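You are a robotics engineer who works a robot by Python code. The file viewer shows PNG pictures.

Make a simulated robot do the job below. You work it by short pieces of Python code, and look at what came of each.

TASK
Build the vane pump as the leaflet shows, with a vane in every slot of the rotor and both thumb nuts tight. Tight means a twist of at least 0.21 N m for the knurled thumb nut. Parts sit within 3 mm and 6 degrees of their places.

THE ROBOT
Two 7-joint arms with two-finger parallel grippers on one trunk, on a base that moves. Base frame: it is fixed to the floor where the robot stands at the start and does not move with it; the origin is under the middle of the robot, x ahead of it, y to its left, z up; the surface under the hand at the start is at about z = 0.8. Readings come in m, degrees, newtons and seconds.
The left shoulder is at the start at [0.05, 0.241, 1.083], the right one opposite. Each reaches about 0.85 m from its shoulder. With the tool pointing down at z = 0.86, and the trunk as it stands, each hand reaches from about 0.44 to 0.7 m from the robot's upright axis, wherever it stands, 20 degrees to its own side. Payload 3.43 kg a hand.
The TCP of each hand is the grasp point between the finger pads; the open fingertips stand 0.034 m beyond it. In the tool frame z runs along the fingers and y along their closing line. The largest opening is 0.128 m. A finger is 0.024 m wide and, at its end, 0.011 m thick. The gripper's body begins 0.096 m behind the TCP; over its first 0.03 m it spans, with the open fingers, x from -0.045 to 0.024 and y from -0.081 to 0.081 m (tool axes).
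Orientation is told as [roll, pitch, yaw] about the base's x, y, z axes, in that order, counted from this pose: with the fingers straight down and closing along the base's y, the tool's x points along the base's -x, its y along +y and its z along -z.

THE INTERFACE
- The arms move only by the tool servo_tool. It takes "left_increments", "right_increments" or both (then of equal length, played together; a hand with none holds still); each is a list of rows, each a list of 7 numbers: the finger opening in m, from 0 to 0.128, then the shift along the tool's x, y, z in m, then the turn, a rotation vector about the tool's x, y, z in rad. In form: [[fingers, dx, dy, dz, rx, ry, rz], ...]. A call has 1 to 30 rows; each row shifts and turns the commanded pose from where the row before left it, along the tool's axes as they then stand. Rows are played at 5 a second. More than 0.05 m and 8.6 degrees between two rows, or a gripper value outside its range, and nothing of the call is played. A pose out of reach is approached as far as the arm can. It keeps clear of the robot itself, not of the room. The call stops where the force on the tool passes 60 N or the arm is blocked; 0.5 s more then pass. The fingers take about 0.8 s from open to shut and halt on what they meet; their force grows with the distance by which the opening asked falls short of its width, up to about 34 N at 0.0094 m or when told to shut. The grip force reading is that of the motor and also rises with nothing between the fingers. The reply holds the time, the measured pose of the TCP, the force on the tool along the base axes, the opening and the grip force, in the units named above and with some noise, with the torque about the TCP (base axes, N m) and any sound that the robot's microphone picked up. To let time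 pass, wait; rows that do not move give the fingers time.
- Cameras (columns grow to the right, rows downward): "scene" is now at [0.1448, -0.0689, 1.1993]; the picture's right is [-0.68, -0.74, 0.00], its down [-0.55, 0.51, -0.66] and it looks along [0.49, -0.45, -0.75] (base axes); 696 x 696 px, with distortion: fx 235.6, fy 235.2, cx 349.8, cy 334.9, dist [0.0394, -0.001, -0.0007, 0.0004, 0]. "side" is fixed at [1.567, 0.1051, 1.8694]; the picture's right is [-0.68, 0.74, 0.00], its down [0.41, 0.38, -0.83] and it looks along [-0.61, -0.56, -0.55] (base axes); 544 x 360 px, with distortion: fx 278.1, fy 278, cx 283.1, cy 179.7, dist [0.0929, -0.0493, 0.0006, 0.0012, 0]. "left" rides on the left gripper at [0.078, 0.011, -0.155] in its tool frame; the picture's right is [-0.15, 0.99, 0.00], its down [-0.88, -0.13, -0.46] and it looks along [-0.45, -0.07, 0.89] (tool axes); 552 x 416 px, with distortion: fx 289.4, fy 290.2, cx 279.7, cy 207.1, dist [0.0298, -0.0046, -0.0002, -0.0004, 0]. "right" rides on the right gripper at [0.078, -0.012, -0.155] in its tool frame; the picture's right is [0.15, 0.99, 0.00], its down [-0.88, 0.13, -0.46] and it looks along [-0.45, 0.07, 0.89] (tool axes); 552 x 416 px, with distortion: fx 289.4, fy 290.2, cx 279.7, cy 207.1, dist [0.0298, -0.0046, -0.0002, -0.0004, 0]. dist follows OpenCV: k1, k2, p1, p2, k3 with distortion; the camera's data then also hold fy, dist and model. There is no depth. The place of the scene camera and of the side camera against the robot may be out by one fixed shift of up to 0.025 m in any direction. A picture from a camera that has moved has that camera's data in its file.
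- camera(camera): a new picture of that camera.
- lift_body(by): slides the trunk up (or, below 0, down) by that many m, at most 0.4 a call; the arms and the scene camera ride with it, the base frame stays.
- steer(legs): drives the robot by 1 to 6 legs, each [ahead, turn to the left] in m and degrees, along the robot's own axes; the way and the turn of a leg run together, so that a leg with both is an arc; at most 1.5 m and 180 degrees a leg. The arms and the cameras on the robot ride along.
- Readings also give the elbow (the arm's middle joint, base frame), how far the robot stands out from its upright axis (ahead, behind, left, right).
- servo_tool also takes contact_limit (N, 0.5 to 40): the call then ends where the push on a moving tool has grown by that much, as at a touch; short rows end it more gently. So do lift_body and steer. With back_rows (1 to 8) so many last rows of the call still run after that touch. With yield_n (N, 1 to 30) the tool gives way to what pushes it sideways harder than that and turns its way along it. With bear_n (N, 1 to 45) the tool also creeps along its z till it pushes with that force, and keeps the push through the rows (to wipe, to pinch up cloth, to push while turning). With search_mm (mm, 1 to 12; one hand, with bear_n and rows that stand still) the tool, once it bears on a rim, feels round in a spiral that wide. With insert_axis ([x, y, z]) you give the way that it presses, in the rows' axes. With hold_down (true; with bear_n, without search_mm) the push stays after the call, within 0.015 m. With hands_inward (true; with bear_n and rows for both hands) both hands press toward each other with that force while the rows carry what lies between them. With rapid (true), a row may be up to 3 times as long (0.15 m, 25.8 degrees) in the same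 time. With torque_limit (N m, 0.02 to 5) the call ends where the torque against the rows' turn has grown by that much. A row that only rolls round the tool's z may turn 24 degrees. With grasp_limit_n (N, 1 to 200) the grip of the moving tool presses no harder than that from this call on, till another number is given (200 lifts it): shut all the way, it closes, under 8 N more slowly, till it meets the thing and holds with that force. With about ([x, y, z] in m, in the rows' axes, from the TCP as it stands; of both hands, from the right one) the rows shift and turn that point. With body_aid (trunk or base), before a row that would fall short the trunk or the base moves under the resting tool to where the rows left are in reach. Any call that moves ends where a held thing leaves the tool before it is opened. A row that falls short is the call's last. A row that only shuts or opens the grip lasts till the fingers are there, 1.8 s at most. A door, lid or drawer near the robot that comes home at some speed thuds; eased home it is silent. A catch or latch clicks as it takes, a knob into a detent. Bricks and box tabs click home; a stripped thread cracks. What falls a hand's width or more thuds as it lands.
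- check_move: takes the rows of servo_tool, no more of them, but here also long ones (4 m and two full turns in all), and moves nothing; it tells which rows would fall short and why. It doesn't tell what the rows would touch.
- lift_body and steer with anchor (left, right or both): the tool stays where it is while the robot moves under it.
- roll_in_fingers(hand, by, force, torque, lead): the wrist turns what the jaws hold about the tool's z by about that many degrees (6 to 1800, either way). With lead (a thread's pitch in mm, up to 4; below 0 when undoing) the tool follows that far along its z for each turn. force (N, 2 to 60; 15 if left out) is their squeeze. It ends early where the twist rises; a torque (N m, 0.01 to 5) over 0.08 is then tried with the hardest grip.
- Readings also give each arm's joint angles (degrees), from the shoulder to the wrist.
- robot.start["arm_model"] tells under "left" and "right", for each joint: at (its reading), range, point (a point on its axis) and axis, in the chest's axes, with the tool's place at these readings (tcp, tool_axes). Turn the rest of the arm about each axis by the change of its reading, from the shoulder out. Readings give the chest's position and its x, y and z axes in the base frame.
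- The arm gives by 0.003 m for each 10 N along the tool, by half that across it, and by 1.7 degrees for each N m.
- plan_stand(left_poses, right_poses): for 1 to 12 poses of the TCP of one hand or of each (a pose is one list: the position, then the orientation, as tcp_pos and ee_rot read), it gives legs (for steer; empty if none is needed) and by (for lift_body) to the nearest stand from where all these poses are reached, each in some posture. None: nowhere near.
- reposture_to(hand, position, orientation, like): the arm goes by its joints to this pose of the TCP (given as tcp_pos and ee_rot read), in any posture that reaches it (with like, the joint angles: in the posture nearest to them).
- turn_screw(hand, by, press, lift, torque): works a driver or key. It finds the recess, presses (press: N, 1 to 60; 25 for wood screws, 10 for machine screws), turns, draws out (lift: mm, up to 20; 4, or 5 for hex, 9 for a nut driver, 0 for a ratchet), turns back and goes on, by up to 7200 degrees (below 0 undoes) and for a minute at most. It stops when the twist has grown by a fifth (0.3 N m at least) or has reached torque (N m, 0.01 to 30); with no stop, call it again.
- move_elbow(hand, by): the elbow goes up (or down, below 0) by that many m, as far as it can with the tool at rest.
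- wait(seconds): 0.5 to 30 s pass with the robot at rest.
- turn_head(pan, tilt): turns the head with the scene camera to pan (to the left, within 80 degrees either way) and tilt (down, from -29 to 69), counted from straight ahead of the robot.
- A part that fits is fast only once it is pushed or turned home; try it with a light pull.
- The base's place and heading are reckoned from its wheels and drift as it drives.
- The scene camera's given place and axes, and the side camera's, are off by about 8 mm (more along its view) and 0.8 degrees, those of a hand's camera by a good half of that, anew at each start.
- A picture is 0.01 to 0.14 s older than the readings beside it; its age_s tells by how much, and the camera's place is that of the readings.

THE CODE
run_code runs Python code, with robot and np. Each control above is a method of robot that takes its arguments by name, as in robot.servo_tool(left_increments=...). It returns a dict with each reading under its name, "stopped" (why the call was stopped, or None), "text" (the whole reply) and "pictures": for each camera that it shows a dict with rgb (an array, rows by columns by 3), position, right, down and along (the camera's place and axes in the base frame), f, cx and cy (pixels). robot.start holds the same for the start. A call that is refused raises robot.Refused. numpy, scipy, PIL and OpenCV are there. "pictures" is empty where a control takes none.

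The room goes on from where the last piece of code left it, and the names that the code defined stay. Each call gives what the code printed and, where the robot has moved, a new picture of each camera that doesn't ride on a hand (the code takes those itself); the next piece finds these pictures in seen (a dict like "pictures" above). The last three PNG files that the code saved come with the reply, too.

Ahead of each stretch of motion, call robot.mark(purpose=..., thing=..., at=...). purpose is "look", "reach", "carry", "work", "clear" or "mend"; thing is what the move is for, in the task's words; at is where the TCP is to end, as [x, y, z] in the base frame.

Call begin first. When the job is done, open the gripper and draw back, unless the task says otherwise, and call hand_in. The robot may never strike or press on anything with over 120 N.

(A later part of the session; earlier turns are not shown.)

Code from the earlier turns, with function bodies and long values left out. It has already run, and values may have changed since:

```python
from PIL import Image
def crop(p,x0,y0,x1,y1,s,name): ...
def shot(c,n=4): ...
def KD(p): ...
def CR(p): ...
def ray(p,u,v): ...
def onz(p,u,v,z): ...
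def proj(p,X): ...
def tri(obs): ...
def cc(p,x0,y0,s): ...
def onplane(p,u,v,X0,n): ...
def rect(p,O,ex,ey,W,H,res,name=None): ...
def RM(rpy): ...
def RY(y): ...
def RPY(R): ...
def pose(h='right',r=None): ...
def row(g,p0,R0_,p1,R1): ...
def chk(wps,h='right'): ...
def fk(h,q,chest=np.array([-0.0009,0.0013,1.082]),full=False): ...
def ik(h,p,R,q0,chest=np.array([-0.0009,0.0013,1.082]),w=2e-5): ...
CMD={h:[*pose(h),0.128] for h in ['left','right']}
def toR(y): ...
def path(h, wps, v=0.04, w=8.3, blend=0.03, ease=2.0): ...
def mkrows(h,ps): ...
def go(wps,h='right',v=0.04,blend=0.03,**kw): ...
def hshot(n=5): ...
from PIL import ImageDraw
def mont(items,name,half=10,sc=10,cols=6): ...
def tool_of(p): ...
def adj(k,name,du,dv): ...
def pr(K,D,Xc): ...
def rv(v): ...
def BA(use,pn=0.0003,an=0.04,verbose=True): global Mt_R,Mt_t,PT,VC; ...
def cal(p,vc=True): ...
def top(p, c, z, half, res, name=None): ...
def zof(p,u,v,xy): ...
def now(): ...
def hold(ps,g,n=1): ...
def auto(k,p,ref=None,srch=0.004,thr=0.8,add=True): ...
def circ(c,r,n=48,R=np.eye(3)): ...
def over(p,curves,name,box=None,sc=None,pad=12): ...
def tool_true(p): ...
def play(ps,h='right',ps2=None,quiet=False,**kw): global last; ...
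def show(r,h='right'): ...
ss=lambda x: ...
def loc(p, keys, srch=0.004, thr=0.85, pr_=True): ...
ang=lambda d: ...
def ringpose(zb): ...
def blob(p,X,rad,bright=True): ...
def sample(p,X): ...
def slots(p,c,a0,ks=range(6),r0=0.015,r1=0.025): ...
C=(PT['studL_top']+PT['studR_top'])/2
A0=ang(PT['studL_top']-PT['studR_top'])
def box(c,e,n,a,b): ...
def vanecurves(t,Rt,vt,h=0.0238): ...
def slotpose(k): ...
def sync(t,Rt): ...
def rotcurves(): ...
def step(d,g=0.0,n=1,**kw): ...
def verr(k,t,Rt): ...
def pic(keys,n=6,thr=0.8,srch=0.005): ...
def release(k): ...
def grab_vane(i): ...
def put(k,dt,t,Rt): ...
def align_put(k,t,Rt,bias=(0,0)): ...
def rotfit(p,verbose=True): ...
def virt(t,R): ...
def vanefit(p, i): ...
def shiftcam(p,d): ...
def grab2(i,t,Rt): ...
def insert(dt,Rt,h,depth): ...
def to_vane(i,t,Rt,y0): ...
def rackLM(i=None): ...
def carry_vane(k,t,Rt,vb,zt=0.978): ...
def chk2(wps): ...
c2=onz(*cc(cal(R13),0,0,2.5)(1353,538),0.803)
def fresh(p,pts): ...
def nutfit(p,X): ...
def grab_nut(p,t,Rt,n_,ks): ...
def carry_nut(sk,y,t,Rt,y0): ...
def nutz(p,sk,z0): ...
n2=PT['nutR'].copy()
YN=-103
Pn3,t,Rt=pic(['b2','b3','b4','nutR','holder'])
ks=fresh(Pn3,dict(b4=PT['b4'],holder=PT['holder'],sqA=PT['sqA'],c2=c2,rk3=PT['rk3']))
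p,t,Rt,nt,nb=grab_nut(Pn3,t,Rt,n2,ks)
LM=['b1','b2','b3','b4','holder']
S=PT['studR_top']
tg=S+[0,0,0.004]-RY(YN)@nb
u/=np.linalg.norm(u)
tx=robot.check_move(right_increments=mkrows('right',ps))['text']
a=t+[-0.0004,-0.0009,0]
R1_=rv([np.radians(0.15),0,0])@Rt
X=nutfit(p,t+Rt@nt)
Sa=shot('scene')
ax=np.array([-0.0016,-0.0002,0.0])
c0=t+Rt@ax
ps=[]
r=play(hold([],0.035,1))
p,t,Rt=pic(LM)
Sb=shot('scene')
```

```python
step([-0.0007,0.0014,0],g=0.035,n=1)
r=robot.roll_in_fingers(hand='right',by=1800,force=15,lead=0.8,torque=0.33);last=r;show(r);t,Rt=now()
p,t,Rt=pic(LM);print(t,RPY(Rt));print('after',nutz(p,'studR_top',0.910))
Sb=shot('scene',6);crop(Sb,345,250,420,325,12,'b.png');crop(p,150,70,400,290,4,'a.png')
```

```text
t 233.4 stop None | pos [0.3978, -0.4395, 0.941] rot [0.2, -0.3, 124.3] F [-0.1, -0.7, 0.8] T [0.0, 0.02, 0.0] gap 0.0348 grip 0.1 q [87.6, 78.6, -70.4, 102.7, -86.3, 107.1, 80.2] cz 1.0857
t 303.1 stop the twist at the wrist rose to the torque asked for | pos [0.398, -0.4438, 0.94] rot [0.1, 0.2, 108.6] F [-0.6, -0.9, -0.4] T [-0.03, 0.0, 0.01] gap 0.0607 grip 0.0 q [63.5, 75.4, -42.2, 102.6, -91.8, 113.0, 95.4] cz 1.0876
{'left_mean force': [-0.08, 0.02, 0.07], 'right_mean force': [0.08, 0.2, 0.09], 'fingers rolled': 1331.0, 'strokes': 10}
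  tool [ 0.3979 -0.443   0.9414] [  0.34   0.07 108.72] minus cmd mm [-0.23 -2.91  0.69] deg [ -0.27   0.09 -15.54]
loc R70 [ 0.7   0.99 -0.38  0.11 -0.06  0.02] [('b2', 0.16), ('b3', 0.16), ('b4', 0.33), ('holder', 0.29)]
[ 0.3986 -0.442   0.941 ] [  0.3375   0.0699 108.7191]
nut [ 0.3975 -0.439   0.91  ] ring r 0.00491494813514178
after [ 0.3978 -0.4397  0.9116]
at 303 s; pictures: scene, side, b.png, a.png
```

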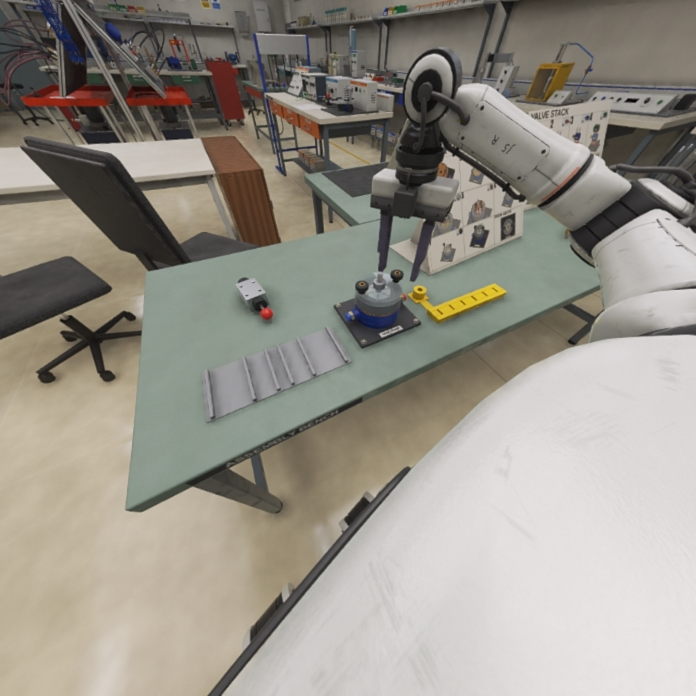

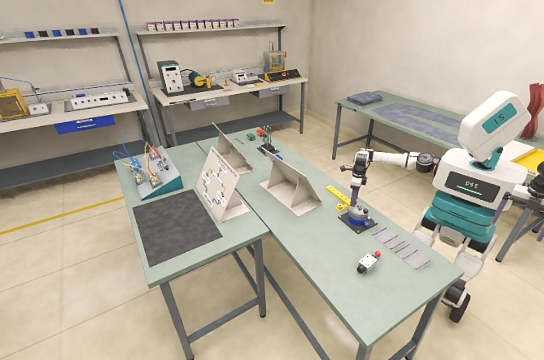

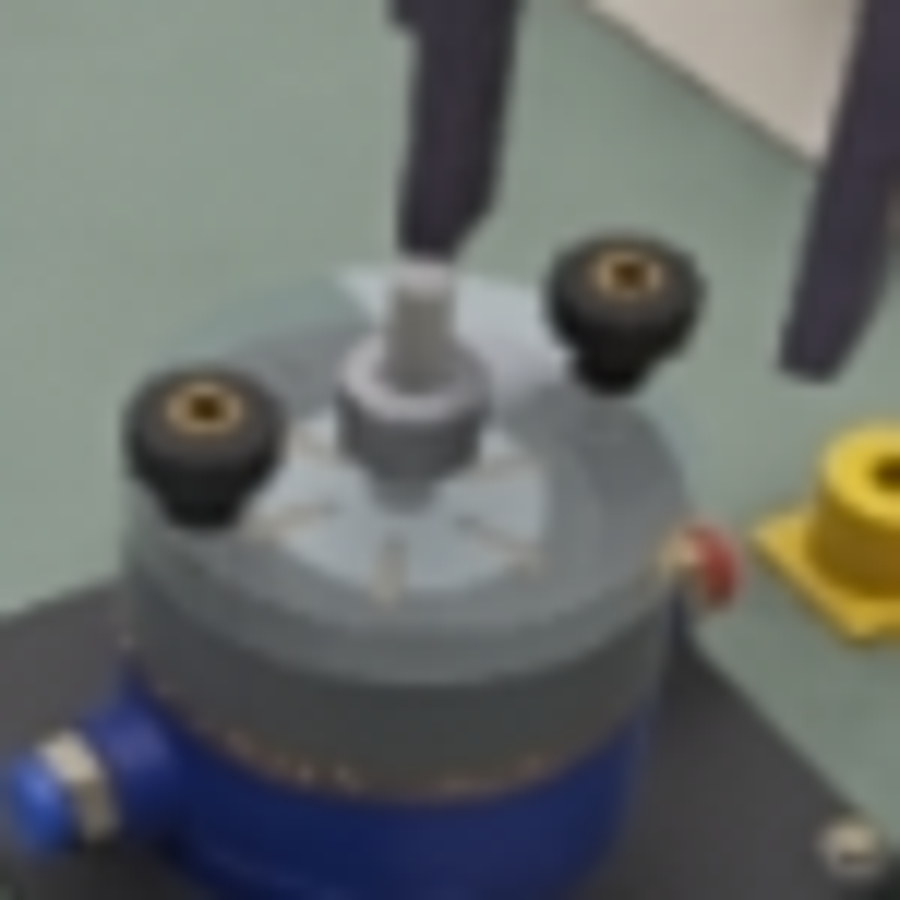

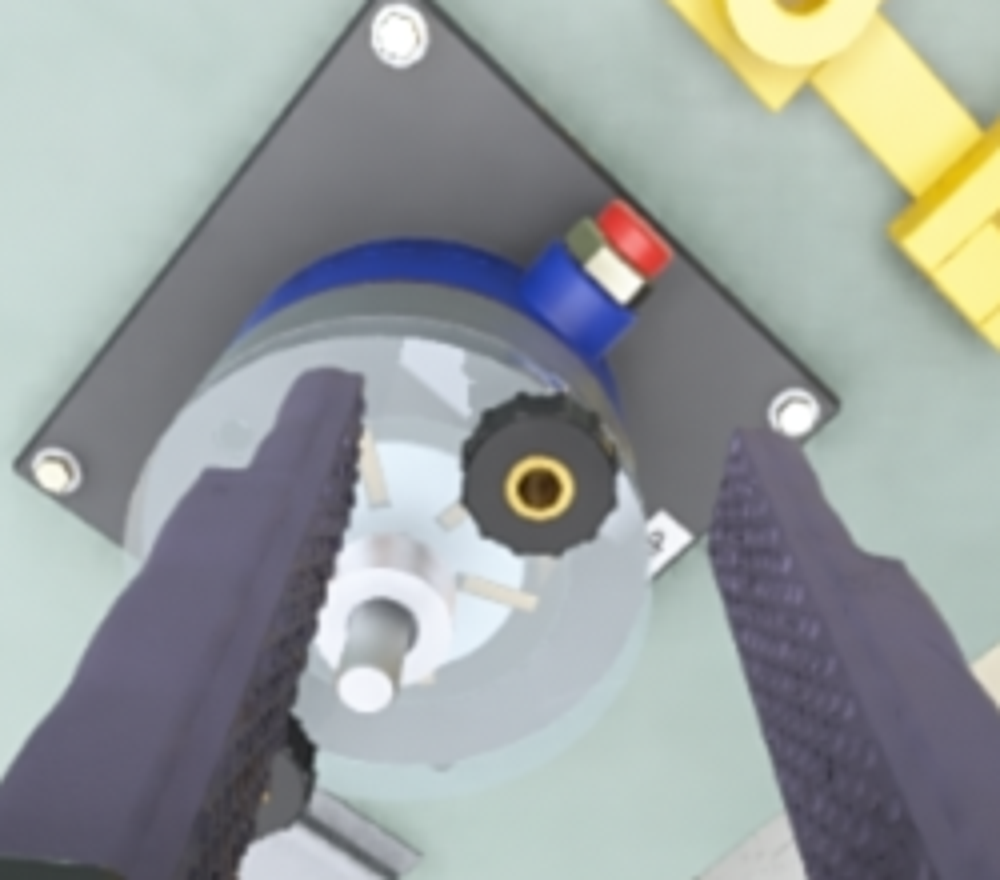

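```python
print(r['text'][-900:])
def vboxes(a0,c=None,rr=0.0215):
    c=np.r_[C[:2],0.878] if c is None else c;o=[]
    for k in range(6):
        a=np.radians(a0+60*k);e=np.array([np.cos(a),np.sin(a),0]);o.append(box(c+e*rr,e,np.array([-e[1],e[0],0]),.0081,.00175))
    return o
def topover(p,z,curves,name,half=0.04,res=0.0001,gain=2.2):
    im=top(cal(p),C,z,half,res).astype(float);im=np.clip((im-np.median(im))*gain+170,0,255).astype(np.uint8);I=Image.fromarray(im);d=ImageDraw.Draw(I)
    for c in curves: d.line([((C[1]+half-X[1])/res-.5,(C[0]+half-X[0])/res-.5) for X in c],fill=(255,0,0))
    I.save(name)
topover(p,0.878,vboxes(A0-60)+[circ(C,.0265)],'a.png')
print(nutfit(p,np.r_[S[:2],0.910])-S)
```

```text
n force: [-0.08, 0.02, 0.07]
left_torque: [-0.02, -0.02, -0.01]
left_finger_gap: 0.1281
left_grip_force: 0.1
left_joint angles: [137.4, 43.3, -98.1, 99.9, 128.8, -107.8, 60.4]
left_elbow: [0.2129, 0.4393, 1.2645]
right_tcp_pos: [0.398, -0.4438, 0.94]
right_ee_rot: [0.1, 0.2, 108.6]
right_ft_force: [-0.6, -0.9, -0.4]
right_mean force: [0.08, 0.2, 0.09]
right_torque: [-0.03, 0.0, 0.01]
right_finger_gap: 0.0607
right_grip_force: 0.0
right_joint angles: [63.5, 75.4, -42.2, 102.6, -91.8, 113.0, 95.4]
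right_elbow: [0.136, -0.5375, 1.0586]
trunk travel left (down, up): [-0.259, 0.142]
robot x, y, heading: [0.0018, -0.0001, -0.3]
stands out: [0.468, 0.28, 0.505, 0.602]
chest position: [0.0007, 0.0006, 1.0876]
chest axes: [[1.0, 0.0, 0.0], [0.0, 1.0, 0.0], [0.0, 0.0, 1.0]]
head pan, tilt: [-42.6, 48.7]
fingers rolled: 1331.0
strokes: 10
stopped: the twist at the wrist rose to the torque asked for
nut [ 0.3975 -0.439   0.91  ] ring r 0.00491494813514178
[0.0001 0.0009 0.0102]
at 303 s; pictures: a.png
```

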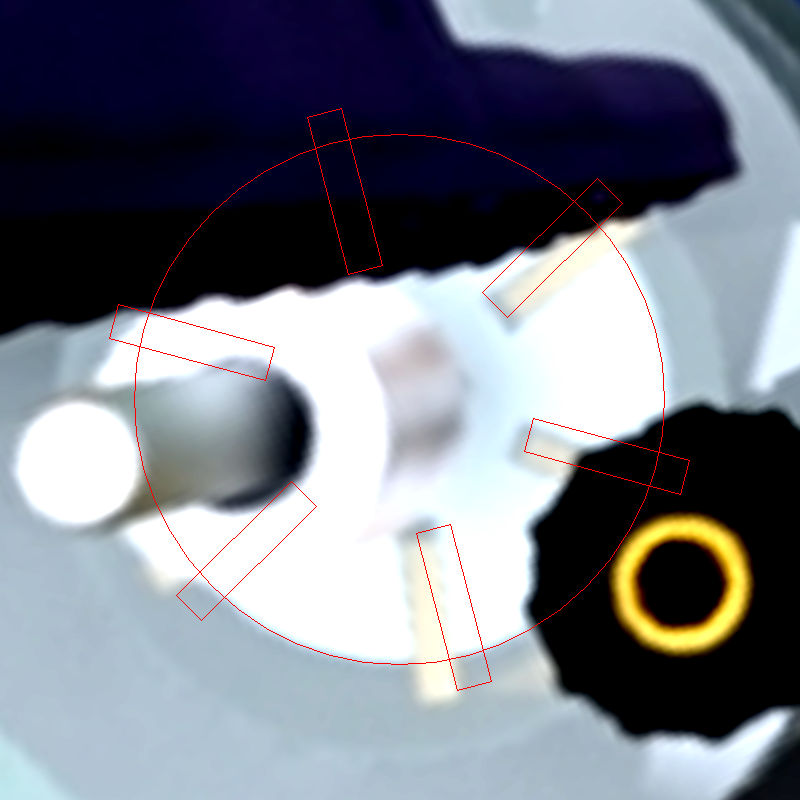

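```python
CMD['right'][2]=0.0607;sync(t,Rt)
tg=np.r_[S[0]+0.0003,S[1]+0.0001,0.9365]
robot.mark(purpose='work',thing='thumb nut',at=[float(x) for x in tg])
ps=path('right',[(tg,Rt,0.036)],v=0.004)
r=play(hold(ps,0.0,3))
pa,t,Rt=pic(LM);print(t,RPY(Rt),(S-t)*1e3)
def twist(n,da,g=0.0,**kw):
    p0,Rc,_=CMD['right'];r=play([(p0,Rc@rv([0,0,np.radians(da*(i+1))]),g) for i in range(n)],**kw);return r
r=twist(30,0.4,torque_limit=0.27)
pb,t,Rt=pic(LM);print(t,RPY(Rt))
crop(np.hstack([pa['rgb'][130:250,225:345],pb['rgb'][130:250,225:345]]),0,0,240,120,6,'a.png')
```

```text
t 304.7 stop None | pos [0.3969, -0.4421, 0.9359] rot [0.1, 0.2, 108.6] F [2.5, 0.1, 0.7] T [0.08, 0.13, 0.0] gap 0.0253 grip 33.4 q [62.8, 75.7, -42.3, 103.2, -91.8, 112.1, 95.7] cz 1.0876
{'left_mean force': [-0.18, -0.28, -0.12], 'right_mean force': [0.81, -0.46, 1.17]}
loc R71 [ 1.62  0.14 -0.08  0.04 -0.12  0.06] [('b2', 0.22), ('b3', 0.14), ('b4', 0.34), ('holder', 0.23)]
[ 0.3978 -0.4405  0.9358] [  0.2411   0.0829 108.6973] [ -0.4498   0.5839 -35.9451]
t 305.9 stop stopped in row 3 (right hand): the torque grew by the amount asked; the commanded pose is now the measured one | pos [0.3969, -0.4421, 0.9359] rot [0.0, 0.0, 108.5] F [0.9, 1.3, 0.0] T [-0.21, 0.07, -0.04] gap 0.0253 grip 34.1 q [62.7, 75.8, -42.3, 103.3, -91.8, 112.0, 96.1] cz 1.0876
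loc R72 [ 1.62  0.07 -0.21  0.04 -0.12  0.21] [('b2', 0.17), ('b3', 0.41), ('b4', 0.19), ('holder', 0.36)]
[ 0.3979 -0.4405  0.9358] [  0.1909   0.1325 108.199 ]
at 306 s; pictures: scene, side, a.png
```

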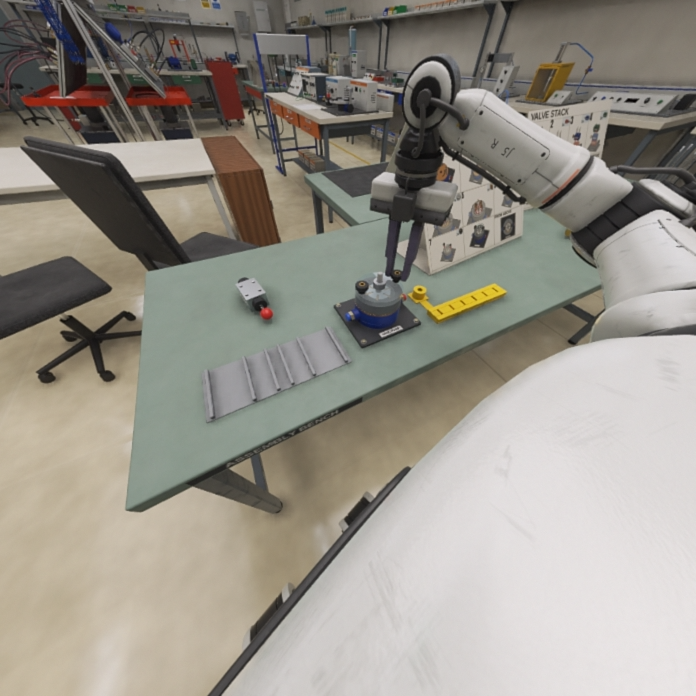

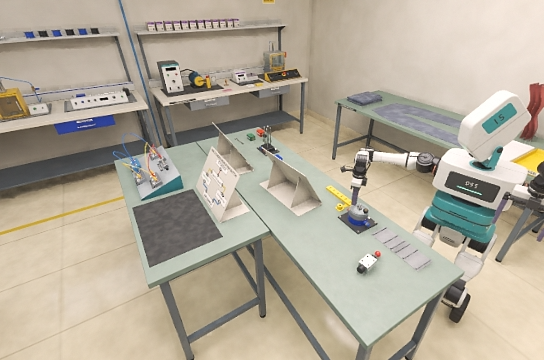

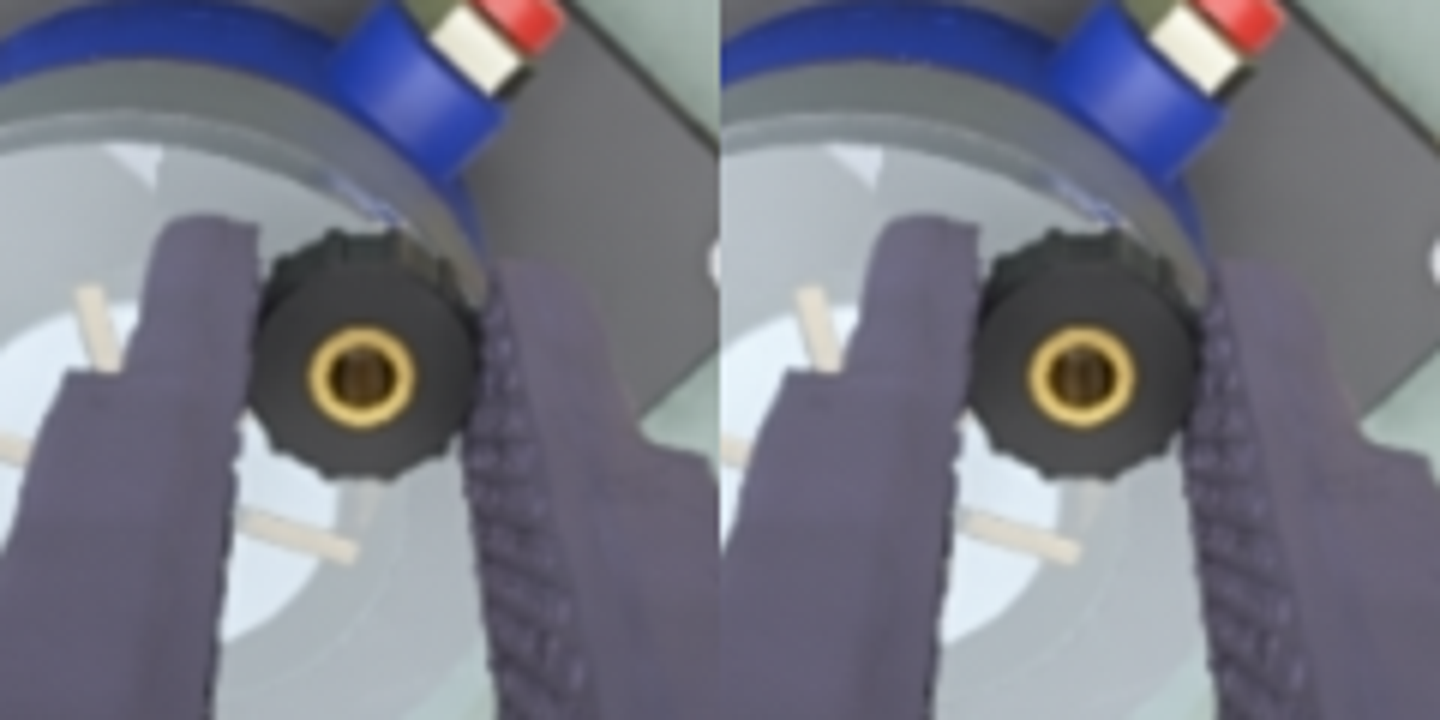

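```python
for i in range(5):
    r=twist(1,0.45 if i==0 else 0.25)
    if r['right_torque'][2]>0.28: break
t,Rt=now()
```

```text
t 306.3 stop None | pos [0.3969, -0.442, 0.9359] rot [0.0, 0.2, 108.2] F [-1.3, -1.7, -0.8] T [-0.12, -0.16, 0.23] gap 0.0253 grip 34.1 q [62.8, 75.7, -42.3, 103.3, -91.9, 112.1, 96.2] cz 1.0876
t 306.5 stop None | pos [0.3969, -0.442, 0.9359] rot [0.0, 0.2, 108.1] F [-0.9, -1.2, -0.7] T [-0.15, 0.16, 0.21] gap 0.0253 grip 34.2 q [62.8, 75.7, -42.3, 103.3, -91.8, 112.1, 96.2] cz 1.0876
t 306.8 stop None | pos [0.3969, -0.442, 0.9358] rot [0.1, 0.2, 108.1] F [-0.6, -1.1, 0.0] T [0.15, -0.29, 0.21] gap 0.0253 grip 34.0 q [62.8, 75.7, -42.3, 103.3, -91.9, 112.1, 96.3] cz 1.0876
t 307.3 stop None | pos [0.3969, -0.442, 0.9358] rot [0.0, 0.2, 107.8] F [0.6, 0.3, -0.4] T [-0.15, 0.17, 0.36] gap 0.0253 grip 34.0 q [62.7, 75.7, -42.3, 103.4, -91.8, 112.1, 96.7] cz 1.0876
  tool [ 0.3969 -0.4408  0.9357] [  0.16   0.09 107.64] minus cmd mm [-0.75 -0.9  -0.78] deg [ 0.05 -0.17  0.52]
at 307 s; pictures: scene, side
```

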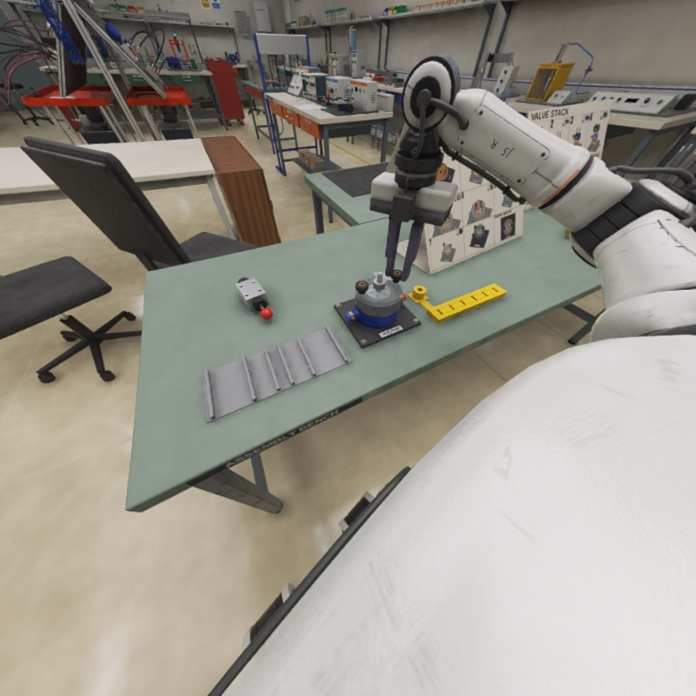

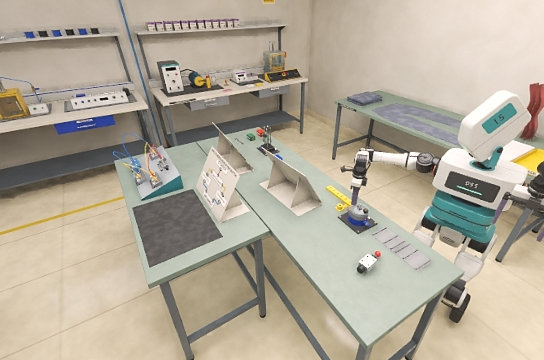

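```python
robot.mark(purpose='clear',thing='thumb nut',at=[float(S[0]),float(S[1]),0.966])
r=play(hold([],0.034,1))
p,t,Rt=pic(LM);sync(t,Rt)
b_=blob(p,[0.4095,-0.3985,0.9245],0.0065);print(b_[1:])
X_=np.array([C[0]+0.04-462.5e-4,C[1]+0.04-79.5e-4,0.878]);p70=[o for o in [p]][0]
SH=np.array([0.4094,-0.3984,0.9245])
ps=path('right',[((t[0],t[1],0.967),Rt,0.034,0.014),((SH[0],SH[1],0.967),Rt,0.028,0.018),((SH[0],SH[1],0.947),Rt,0.024,0.012)],blend=0.008)
tx=robot.check_move(right_increments=mkrows('right',ps))['text'];print(len(ps),tx);assert tx.startswith('every')
robot.mark(purpose='mend',thing='shaft',at=[float(SH[0]),float(SH[1]),0.947])
play(ps)
p,t,Rt=pic(LM);b_=blob(p,SH,0.0065);print(t,RPY(Rt),b_[1:],Rt.T@(b_[1]-t)*1e3)
topover(p,0.878,vboxes(A0-60)+[circ(C,.0265)],'a.png');over(cal(p),[circ(SH,.0046),circ(t+Rt[:,2]*(t[2]-.9245),.0046)],'b.png',sc=12,pad=25)
```

```text
t 308.0 stop None | pos [0.3968, -0.4421, 0.9358] rot [0.0, 0.2, 107.2] F [0.0, -0.6, 0.3] T [0.04, -0.02, 0.03] gap 0.0338 grip 0.1 q [62.7, 75.7, -42.3, 103.3, -91.9, 112.1, 97.2] cz 1.0876
{'left_mean force': [-0.07, -0.01, 0.23], 'right_mean force': [0.0, -0.14, 0.04]}
loc R73 [ 1.92  0.35 -0.22  0.07 -0.12  0.09] [('b2', 0.16), ('b3', 0.13), ('b4', 0.31), ('holder', 0.29)]
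(array([ 0.403 , -0.405 ,  0.9245]), np.float64(0.0061680140723483))
8 every row is in reach
t 310.1 stop None | pos [0.4071, -0.3981, 0.9483] rot [-0.1, 0.3, 107.2] F [-0.6, -0.1, 0.0] T [0.01, -0.01, 0.0] gap 0.0261 grip 0.0 q [76.6, 71.9, -56.0, 105.3, -88.7, 111.5, 105.1] cz 1.0879
loc R74 [ 1.89 -0.05 -0.   -0.   -0.17  0.02] [('b2', 0.24), ('b3', 0.17), ('b4', 0.41)]
[ 0.4079 -0.3982  0.948 ] [  0.0532   0.2146 107.1882] (array([ 0.4078, -0.3967,  0.9245]), np.float64(0.006814326540201269)) [-1.4819 -0.3982 23.5188]
b.png [251, 159, 317, 223] 12
at 310 s; pictures: scene, side, a.png, b.png
```

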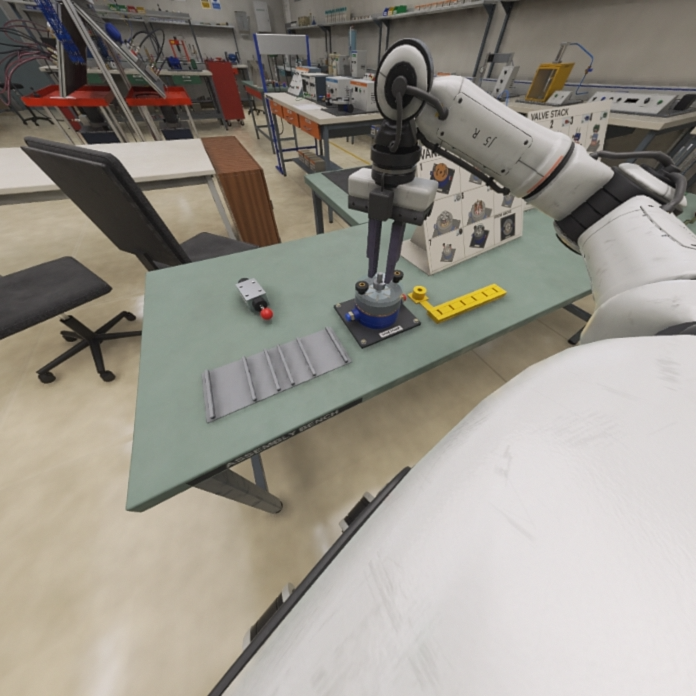

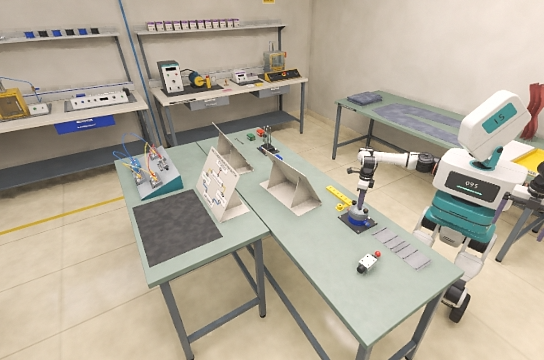

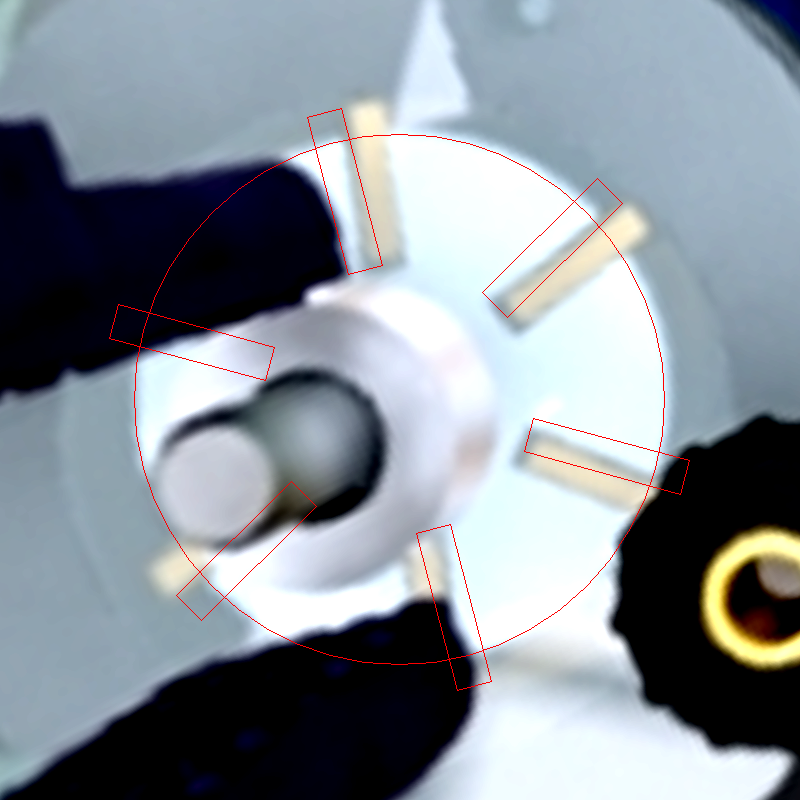

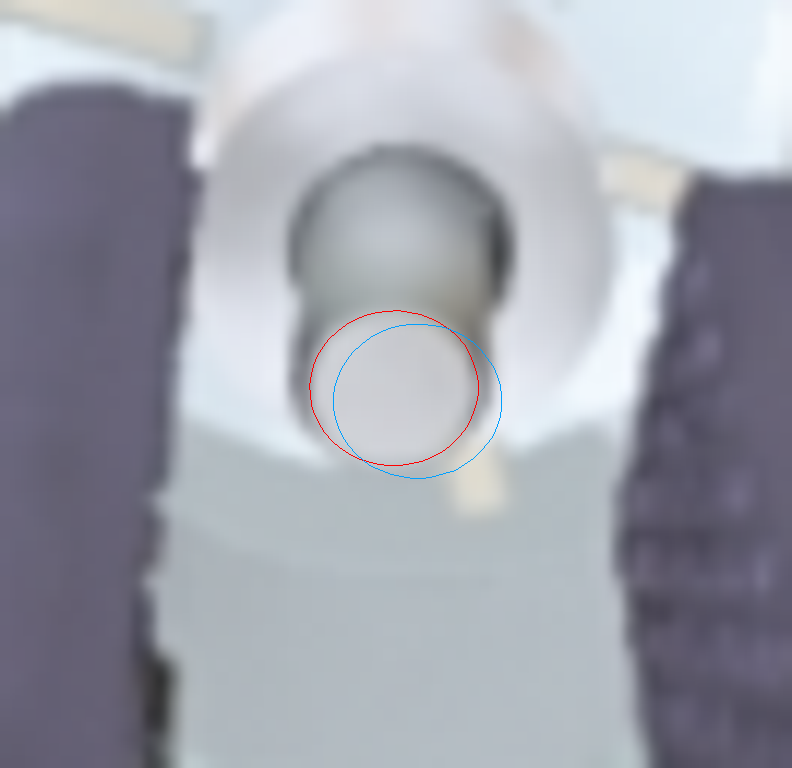

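```python
def rotang(p,a0,verbose=True):
    q=cal(p);c=np.r_[C[:2],0.878];A=[];b=[];ks=[]
    for k in range(6):
        a=np.radians(a0+60*k+np.linspace(-20,20,161));rr=np.linspace(.017,.0245,12)
        im=sample(q,c+rr[:,None,None]*np.stack([np.cos(a),np.sin(a),0*a],-1)[None])
        g=(im[...,0]-im[...,2]).mean(0);j=g.argmax();m=g>(g.max()+np.percentile(g,20))/2
        if g.max()-np.percentile(g,20)<10 or im[:,max(0,j-30):j+30].min()<120 or m[0] or m[-1]: continue
        am=a[m].mean();A.append([-np.sin(am)/20.75*57.3,np.cos(am)/20.75*57.3,1]);b.append(np.degrees(am)-60*k);ks.append(k)
    A=np.vstack([A,[[.6,0,0],[0,.6,0]]]);x=np.linalg.lstsq(A,np.r_[b,0,0],rcond=None)[0]
    if verbose: print('vanes',ks,np.round(b,1),'centre mm',x[:2].round(2),'angle',x[2].round(2),'off',(x[2]-(A0-60)).round(2))
    return x[2]
a_=rotang(p,6)
step([0.0013,-0.0001,-0.001],g=0.02,n=1)
r=play(hold([],0.0,1),grasp_limit_n=12)
r=twist(4,-5,torque_limit=0.12)
p,t,Rt=pic(LM);print(t,RPY(Rt));a_=rotang(p,9)
topover(p,0.878,vboxes(A0-60)+[circ(C,.0265)],'a.png')
```

```text
vanes [0, 4, 5] [6.5 8.2 7.4] centre mm [ 0.22 -0.28] angle 7.37 off -7.29
t 310.8 stop None | pos [0.4104, -0.3986, 0.9454] rot [-0.1, 0.2, 107.2] F [-0.3, -0.8, 0.8] T [-0.01, -0.01, -0.01] gap 0.0198 grip 0.0 q [76.5, 71.7, -56.1, 104.8, -89.0, 111.4, 104.8] cz 1.0879
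t 311.8 stop None | pos [0.4102, -0.3989, 0.9454] rot [0.1, 0.1, 107.3] F [-2.1, 1.4, -0.2] T [0.06, 0.05, 0.0] gap 0.0105 grip 15.0 q [76.5, 71.6, -56.1, 104.6, -88.9, 111.5, 104.6] cz 1.0879
{'left_mean force': [-0.21, 0.16, -0.07], 'right_mean force': [-0.41, 0.09, 0.02]}
t 313.0 stop None | pos [0.4102, -0.3991, 0.9456] rot [0.3, 0.1, 127.0] F [-1.1, 0.0, -0.5] T [0.01, 0.01, -0.02] gap 0.0105 grip 14.2 q [76.2, 71.4, -55.7, 104.6, -89.1, 111.9, 84.9] cz 1.0879
loc R75 [ 1.51  0.37 -0.17  0.1  -0.13  0.13] [('b2', 0.29), ('b3', 0.22), ('b4', 0.23), ('holder', 0.28)]
[ 0.4099 -0.3991  0.9465] [  0.4483   0.1212 126.9994]
vanes [0, 5] [21.  23.9] centre mm [ 0.98 -0.13] angle 22.44 off 7.77
at 313 s; pictures: scene, side, a.png
```

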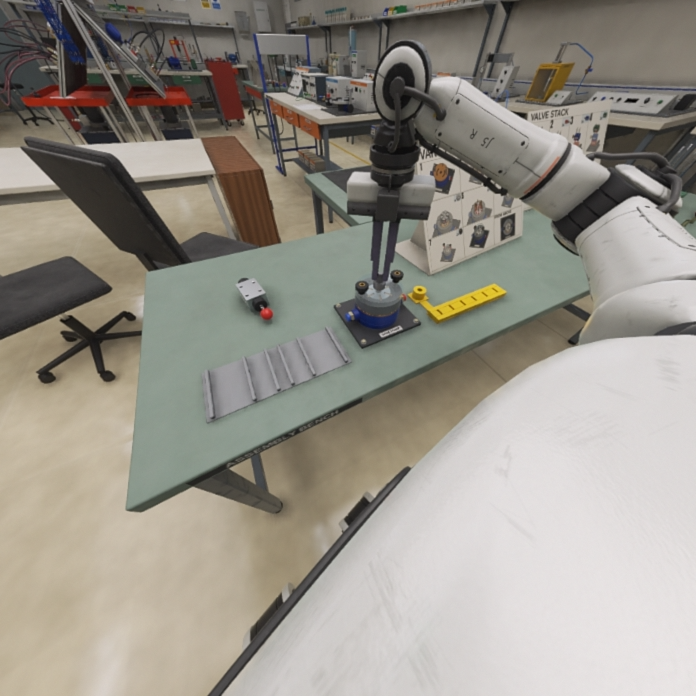

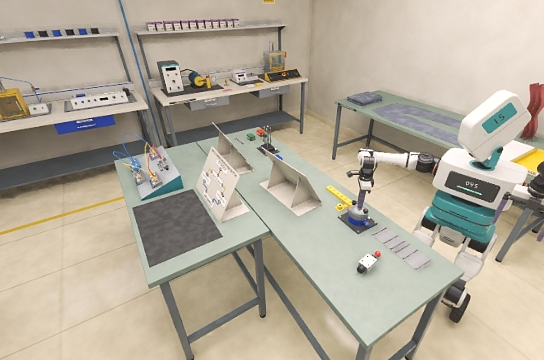

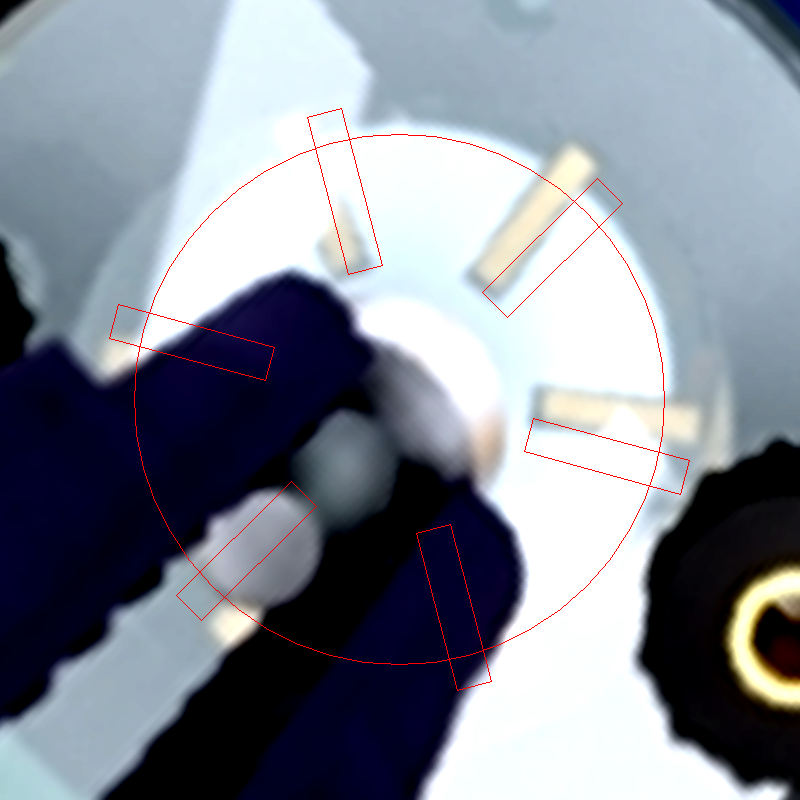

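```python
r=twist(3,3.1,torque_limit=0.12)
p,t,Rt=pic(LM);print(t,RPY(Rt));a_=rotang(p,15)
topover(p,0.878,vboxes(A0-60)+[circ(C,.0265)],'a.png')
```

```text
t 313.9 stop None | pos [0.4102, -0.3988, 0.9453] rot [0.1, 0.1, 117.9] F [-0.1, 0.3, 0.2] T [-0.01, 0.03, 0.01] gap 0.0105 grip 14.4 q [76.0, 71.5, -55.5, 104.6, -89.0, 111.8, 94.1] cz 1.0879
loc R76 [ 1.57  0.51 -0.47  0.11 -0.14  0.09] [('b2', 0.07), ('b3', 0.07), ('b4', 0.37), ('holder', 0.28)]
[ 0.4101 -0.3987  0.9465] [  0.3424  -0.0162 117.8207]
vanes [0, 4, 5] [21.8 26.6 24.9] centre mm [ 1.07 -0.25] angle 23.62 off 8.96
at 314 s; pictures: scene, side, a.png
```

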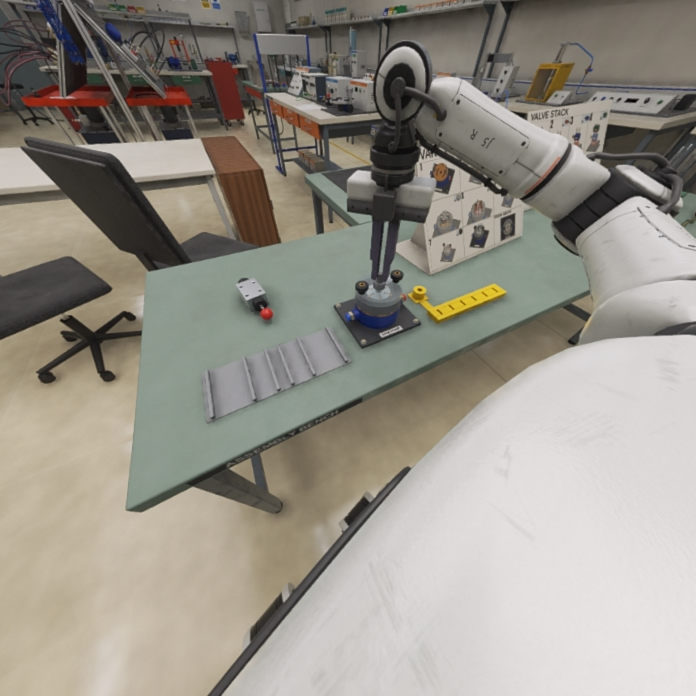

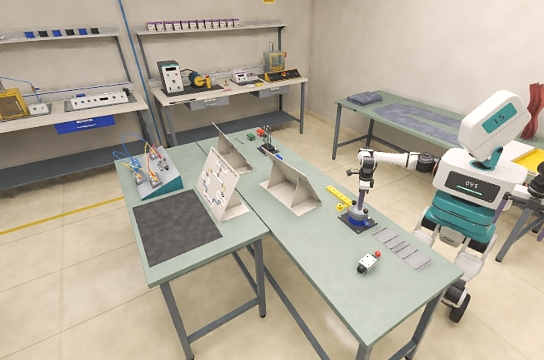

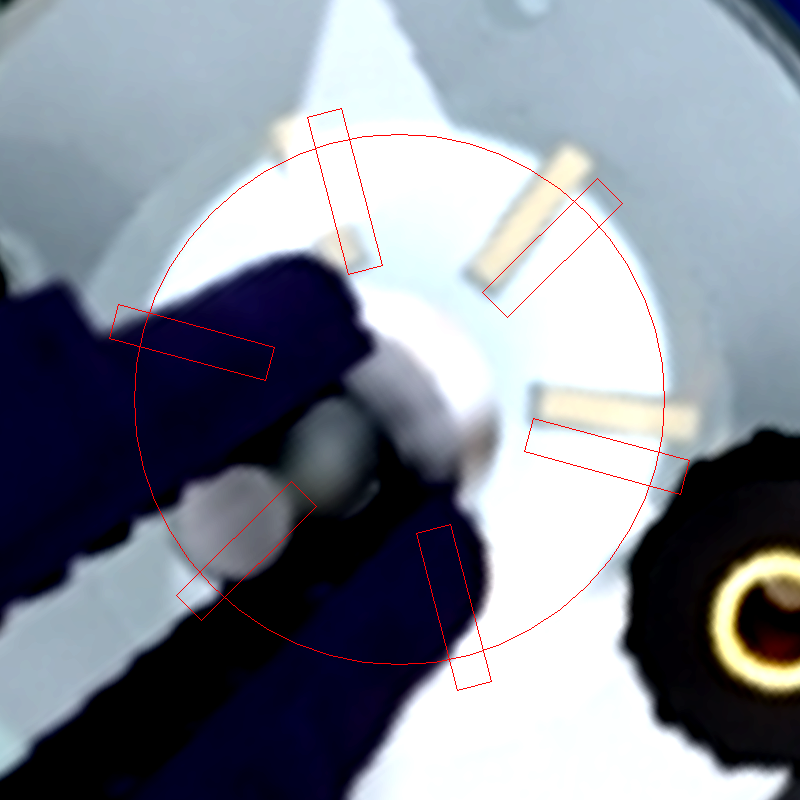

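```python
tot=9.2;off0=8.5;off=8.5
for i in range(4):
    d=max(off,2.0);r=twist(3,d/3,torque_limit=0.12);tot+=d
    p,t,Rt=pic(LM);off=rotang(p,A0-60+off/2)-(A0-60)-0.5;print('turned',tot,'yaw',RPY(Rt)[2],'off',off,'play',tot-(off0-off))
    if off<1.5 or r['stopped']: break
topover(p,0.878,vboxes(A0-60)+[circ(C,.0265)],'a.png')
```

```text
t 314.7 stop None | pos [0.4099, -0.3988, 0.9453] rot [0.1, 0.1, 109.6] F [-1.1, 0.9, 0.2] T [0.03, -0.01, 0.06] gap 0.0105 grip 14.7 q [75.9, 71.5, -55.3, 104.7, -89.0, 111.8, 102.4] cz 1.0879
loc R77 [ 1.49  0.48  0.26  0.09 -0.14  0.11] [('b2', 0.46), ('b3', 0.44), ('b4', 0.34), ('holder', 0.17)]
vanes [4, 5] [24.5 22.9] centre mm [ 0.22 -0.5 ] angle 23.73 off 9.06
turned 17.7 yaw 109.57478462063882 off 8.562499999999975 play 17.762499999999974
t 315.7 stop None | pos [0.4102, -0.4004, 0.9465] rot [0.2, 0.1, 101.2] F [-2.4, 2.9, -0.1] T [0.03, 0.03, 0.03] gap 0.0105 grip 15.7 q [75.8, 71.4, -55.2, 104.6, -89.2, 112.0, 110.8] cz 1.0879
loc R78 [ 1.27  0.48  0.12  0.07 -0.15  0.09] [('b2', 0.25), ('b3', 0.34), ('b4', 0.49)]
vanes [4, 5] [18.2 16.3] centre mm [ 0.19 -0.61] angle 17.26 off 2.59
turned 26.262499999999974 yaw 101.01850312796147 off 2.0937500000000107 play 19.856249999999985
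t 316.5 stop None | pos [0.4103, -0.4003, 0.9465] rot [0.4, 0.2, 99.2] F [-2.3, -0.8, 1.2] T [0.04, 0.08, 0.03] gap 0.0105 grip 14.7 q [75.8, 71.1, -55.3, 104.3, -89.2, 112.2, 112.7] cz 1.0879
loc R79 [ 1.54 -0.59 -0.11 -0.07 -0.15  0.04] [('b2', 0.26), ('b3', 0.06), ('b4', 0.48)]
vanes [4, 5] [15.5 15.5] centre mm [ 0. -0.] angle 15.46 off 0.8
turned 28.356249999999985 yaw 99.15263444461779 off 0.296875 play 20.153124999999985
at 316 s; pictures: scene, side, a.png
```

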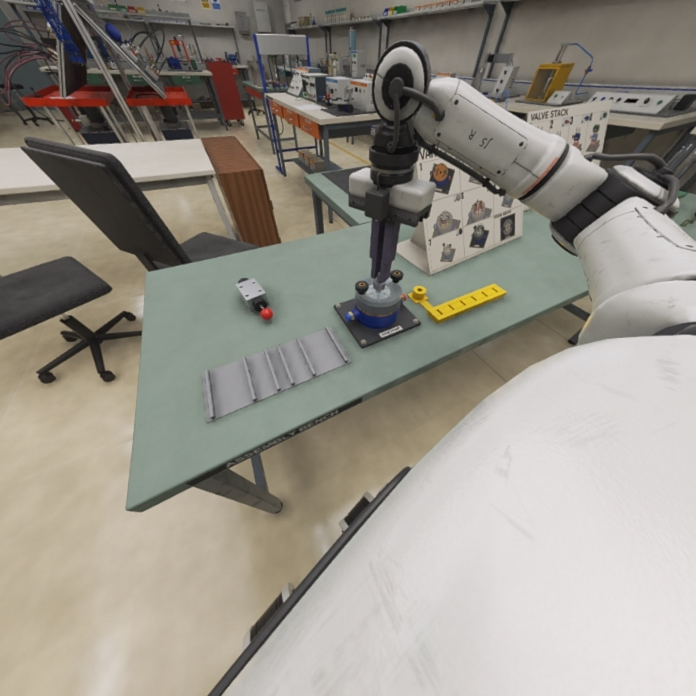

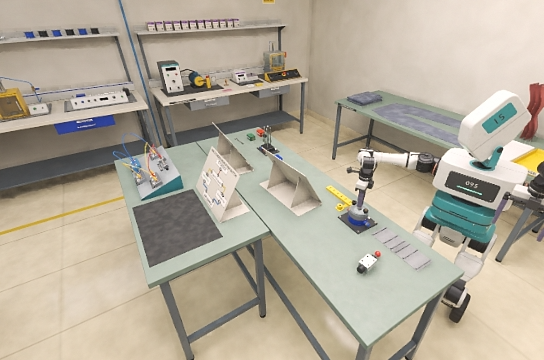

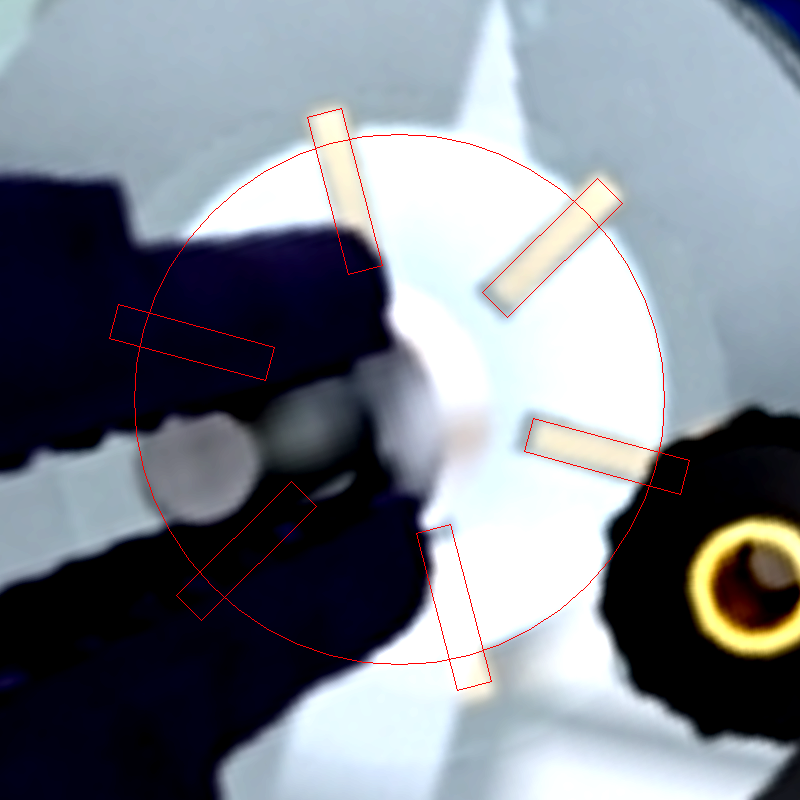

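```python
r=twist(3,-9.5/3,torque_limit=0.12)
fin=np.array([0.40,-0.36,1.04])
robot.mark(purpose='clear',thing='vane pump',at=[float(x) for x in fin])
r=play(hold([],0.028,1),grasp_limit_n=200)
p,t,Rt=pic(LM);sync(t,Rt);topover(p,0.878,vboxes(A0-60)+[circ(C,.0265)],'b.png')
ps=path('right',[((t[0],t[1],0.972),Rt,0.03,0.014),(fin,Rt,0.08,0.022)],blend=0.01)
tx=robot.check_move(right_increments=mkrows('right',ps))['text'];print(len(ps),tx)
if tx.startswith('every'):
    play(ps);pf,t,Rt=pic(LM,n=8);print(t);rotang(pf,15)
    topover(pf,0.878,vboxes(A0-60)+[circ(C,.0265),circ(C,.0523)],'a.png',half=0.062,res=0.00013,gain=1.6)
    crop(shot('scene',6),320,240,450,355,8,'c.png')
```

```text
t 317.5 stop None | pos [0.4103, -0.4, 0.9464] rot [0.3, 0.2, 108.3] F [-1.6, -1.6, 1.0] T [-0.02, 0.08, -0.04] gap 0.0105 grip 14.7 q [75.6, 71.3, -55.0, 104.6, -89.3, 112.0, 103.7] cz 1.0879
t 318.2 stop None | pos [0.4096, -0.4002, 0.9477] rot [0.3, 0.2, 108.3] F [0.6, 1.0, 0.0] T [-0.02, -0.02, 0.01] gap 0.0285 grip 0.1 q [75.6, 71.3, -55.0, 104.6, -89.2, 112.0, 103.7] cz 1.0879
{'left_mean force': [0.15, -0.19, -0.07], 'right_mean force': [-0.58, -0.64, 0.11]}
loc R80 [ 0.97  1.17 -0.39  0.18 -0.1   0.18] [('b2', 0.1), ('b3', 0.33), ('b4', 0.06), ('holder', 0.32)]
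8 every row is in reach
t 320.2 stop None | pos [0.3983, -0.3617, 1.0394] rot [0.2, 0.4, 108.4] F [-0.3, 0.2, -0.6] T [-0.02, -0.03, 0.0] gap 0.0797 grip 0.1 q [112.3, 66.6, -82.5, 102.2, -74.5, 115.3, 111.2] cz 1.0881
loc R81 [ 0.74 -0.79  0.02 -0.16 -0.15  0.03] [('b1', 0.1), ('b2', 0.45), ('b3', 0.44)]
[ 0.399  -0.3606  1.0387]
vanes [0, 1, 2, 3, 4, 5] [14.1 12.9 12.3 14.1 15.4 15.2] centre mm [0.54 0.17] angle 14.0 off -0.66
at 320 s; pictures: scene, side, b.png, a.png, c.png
```

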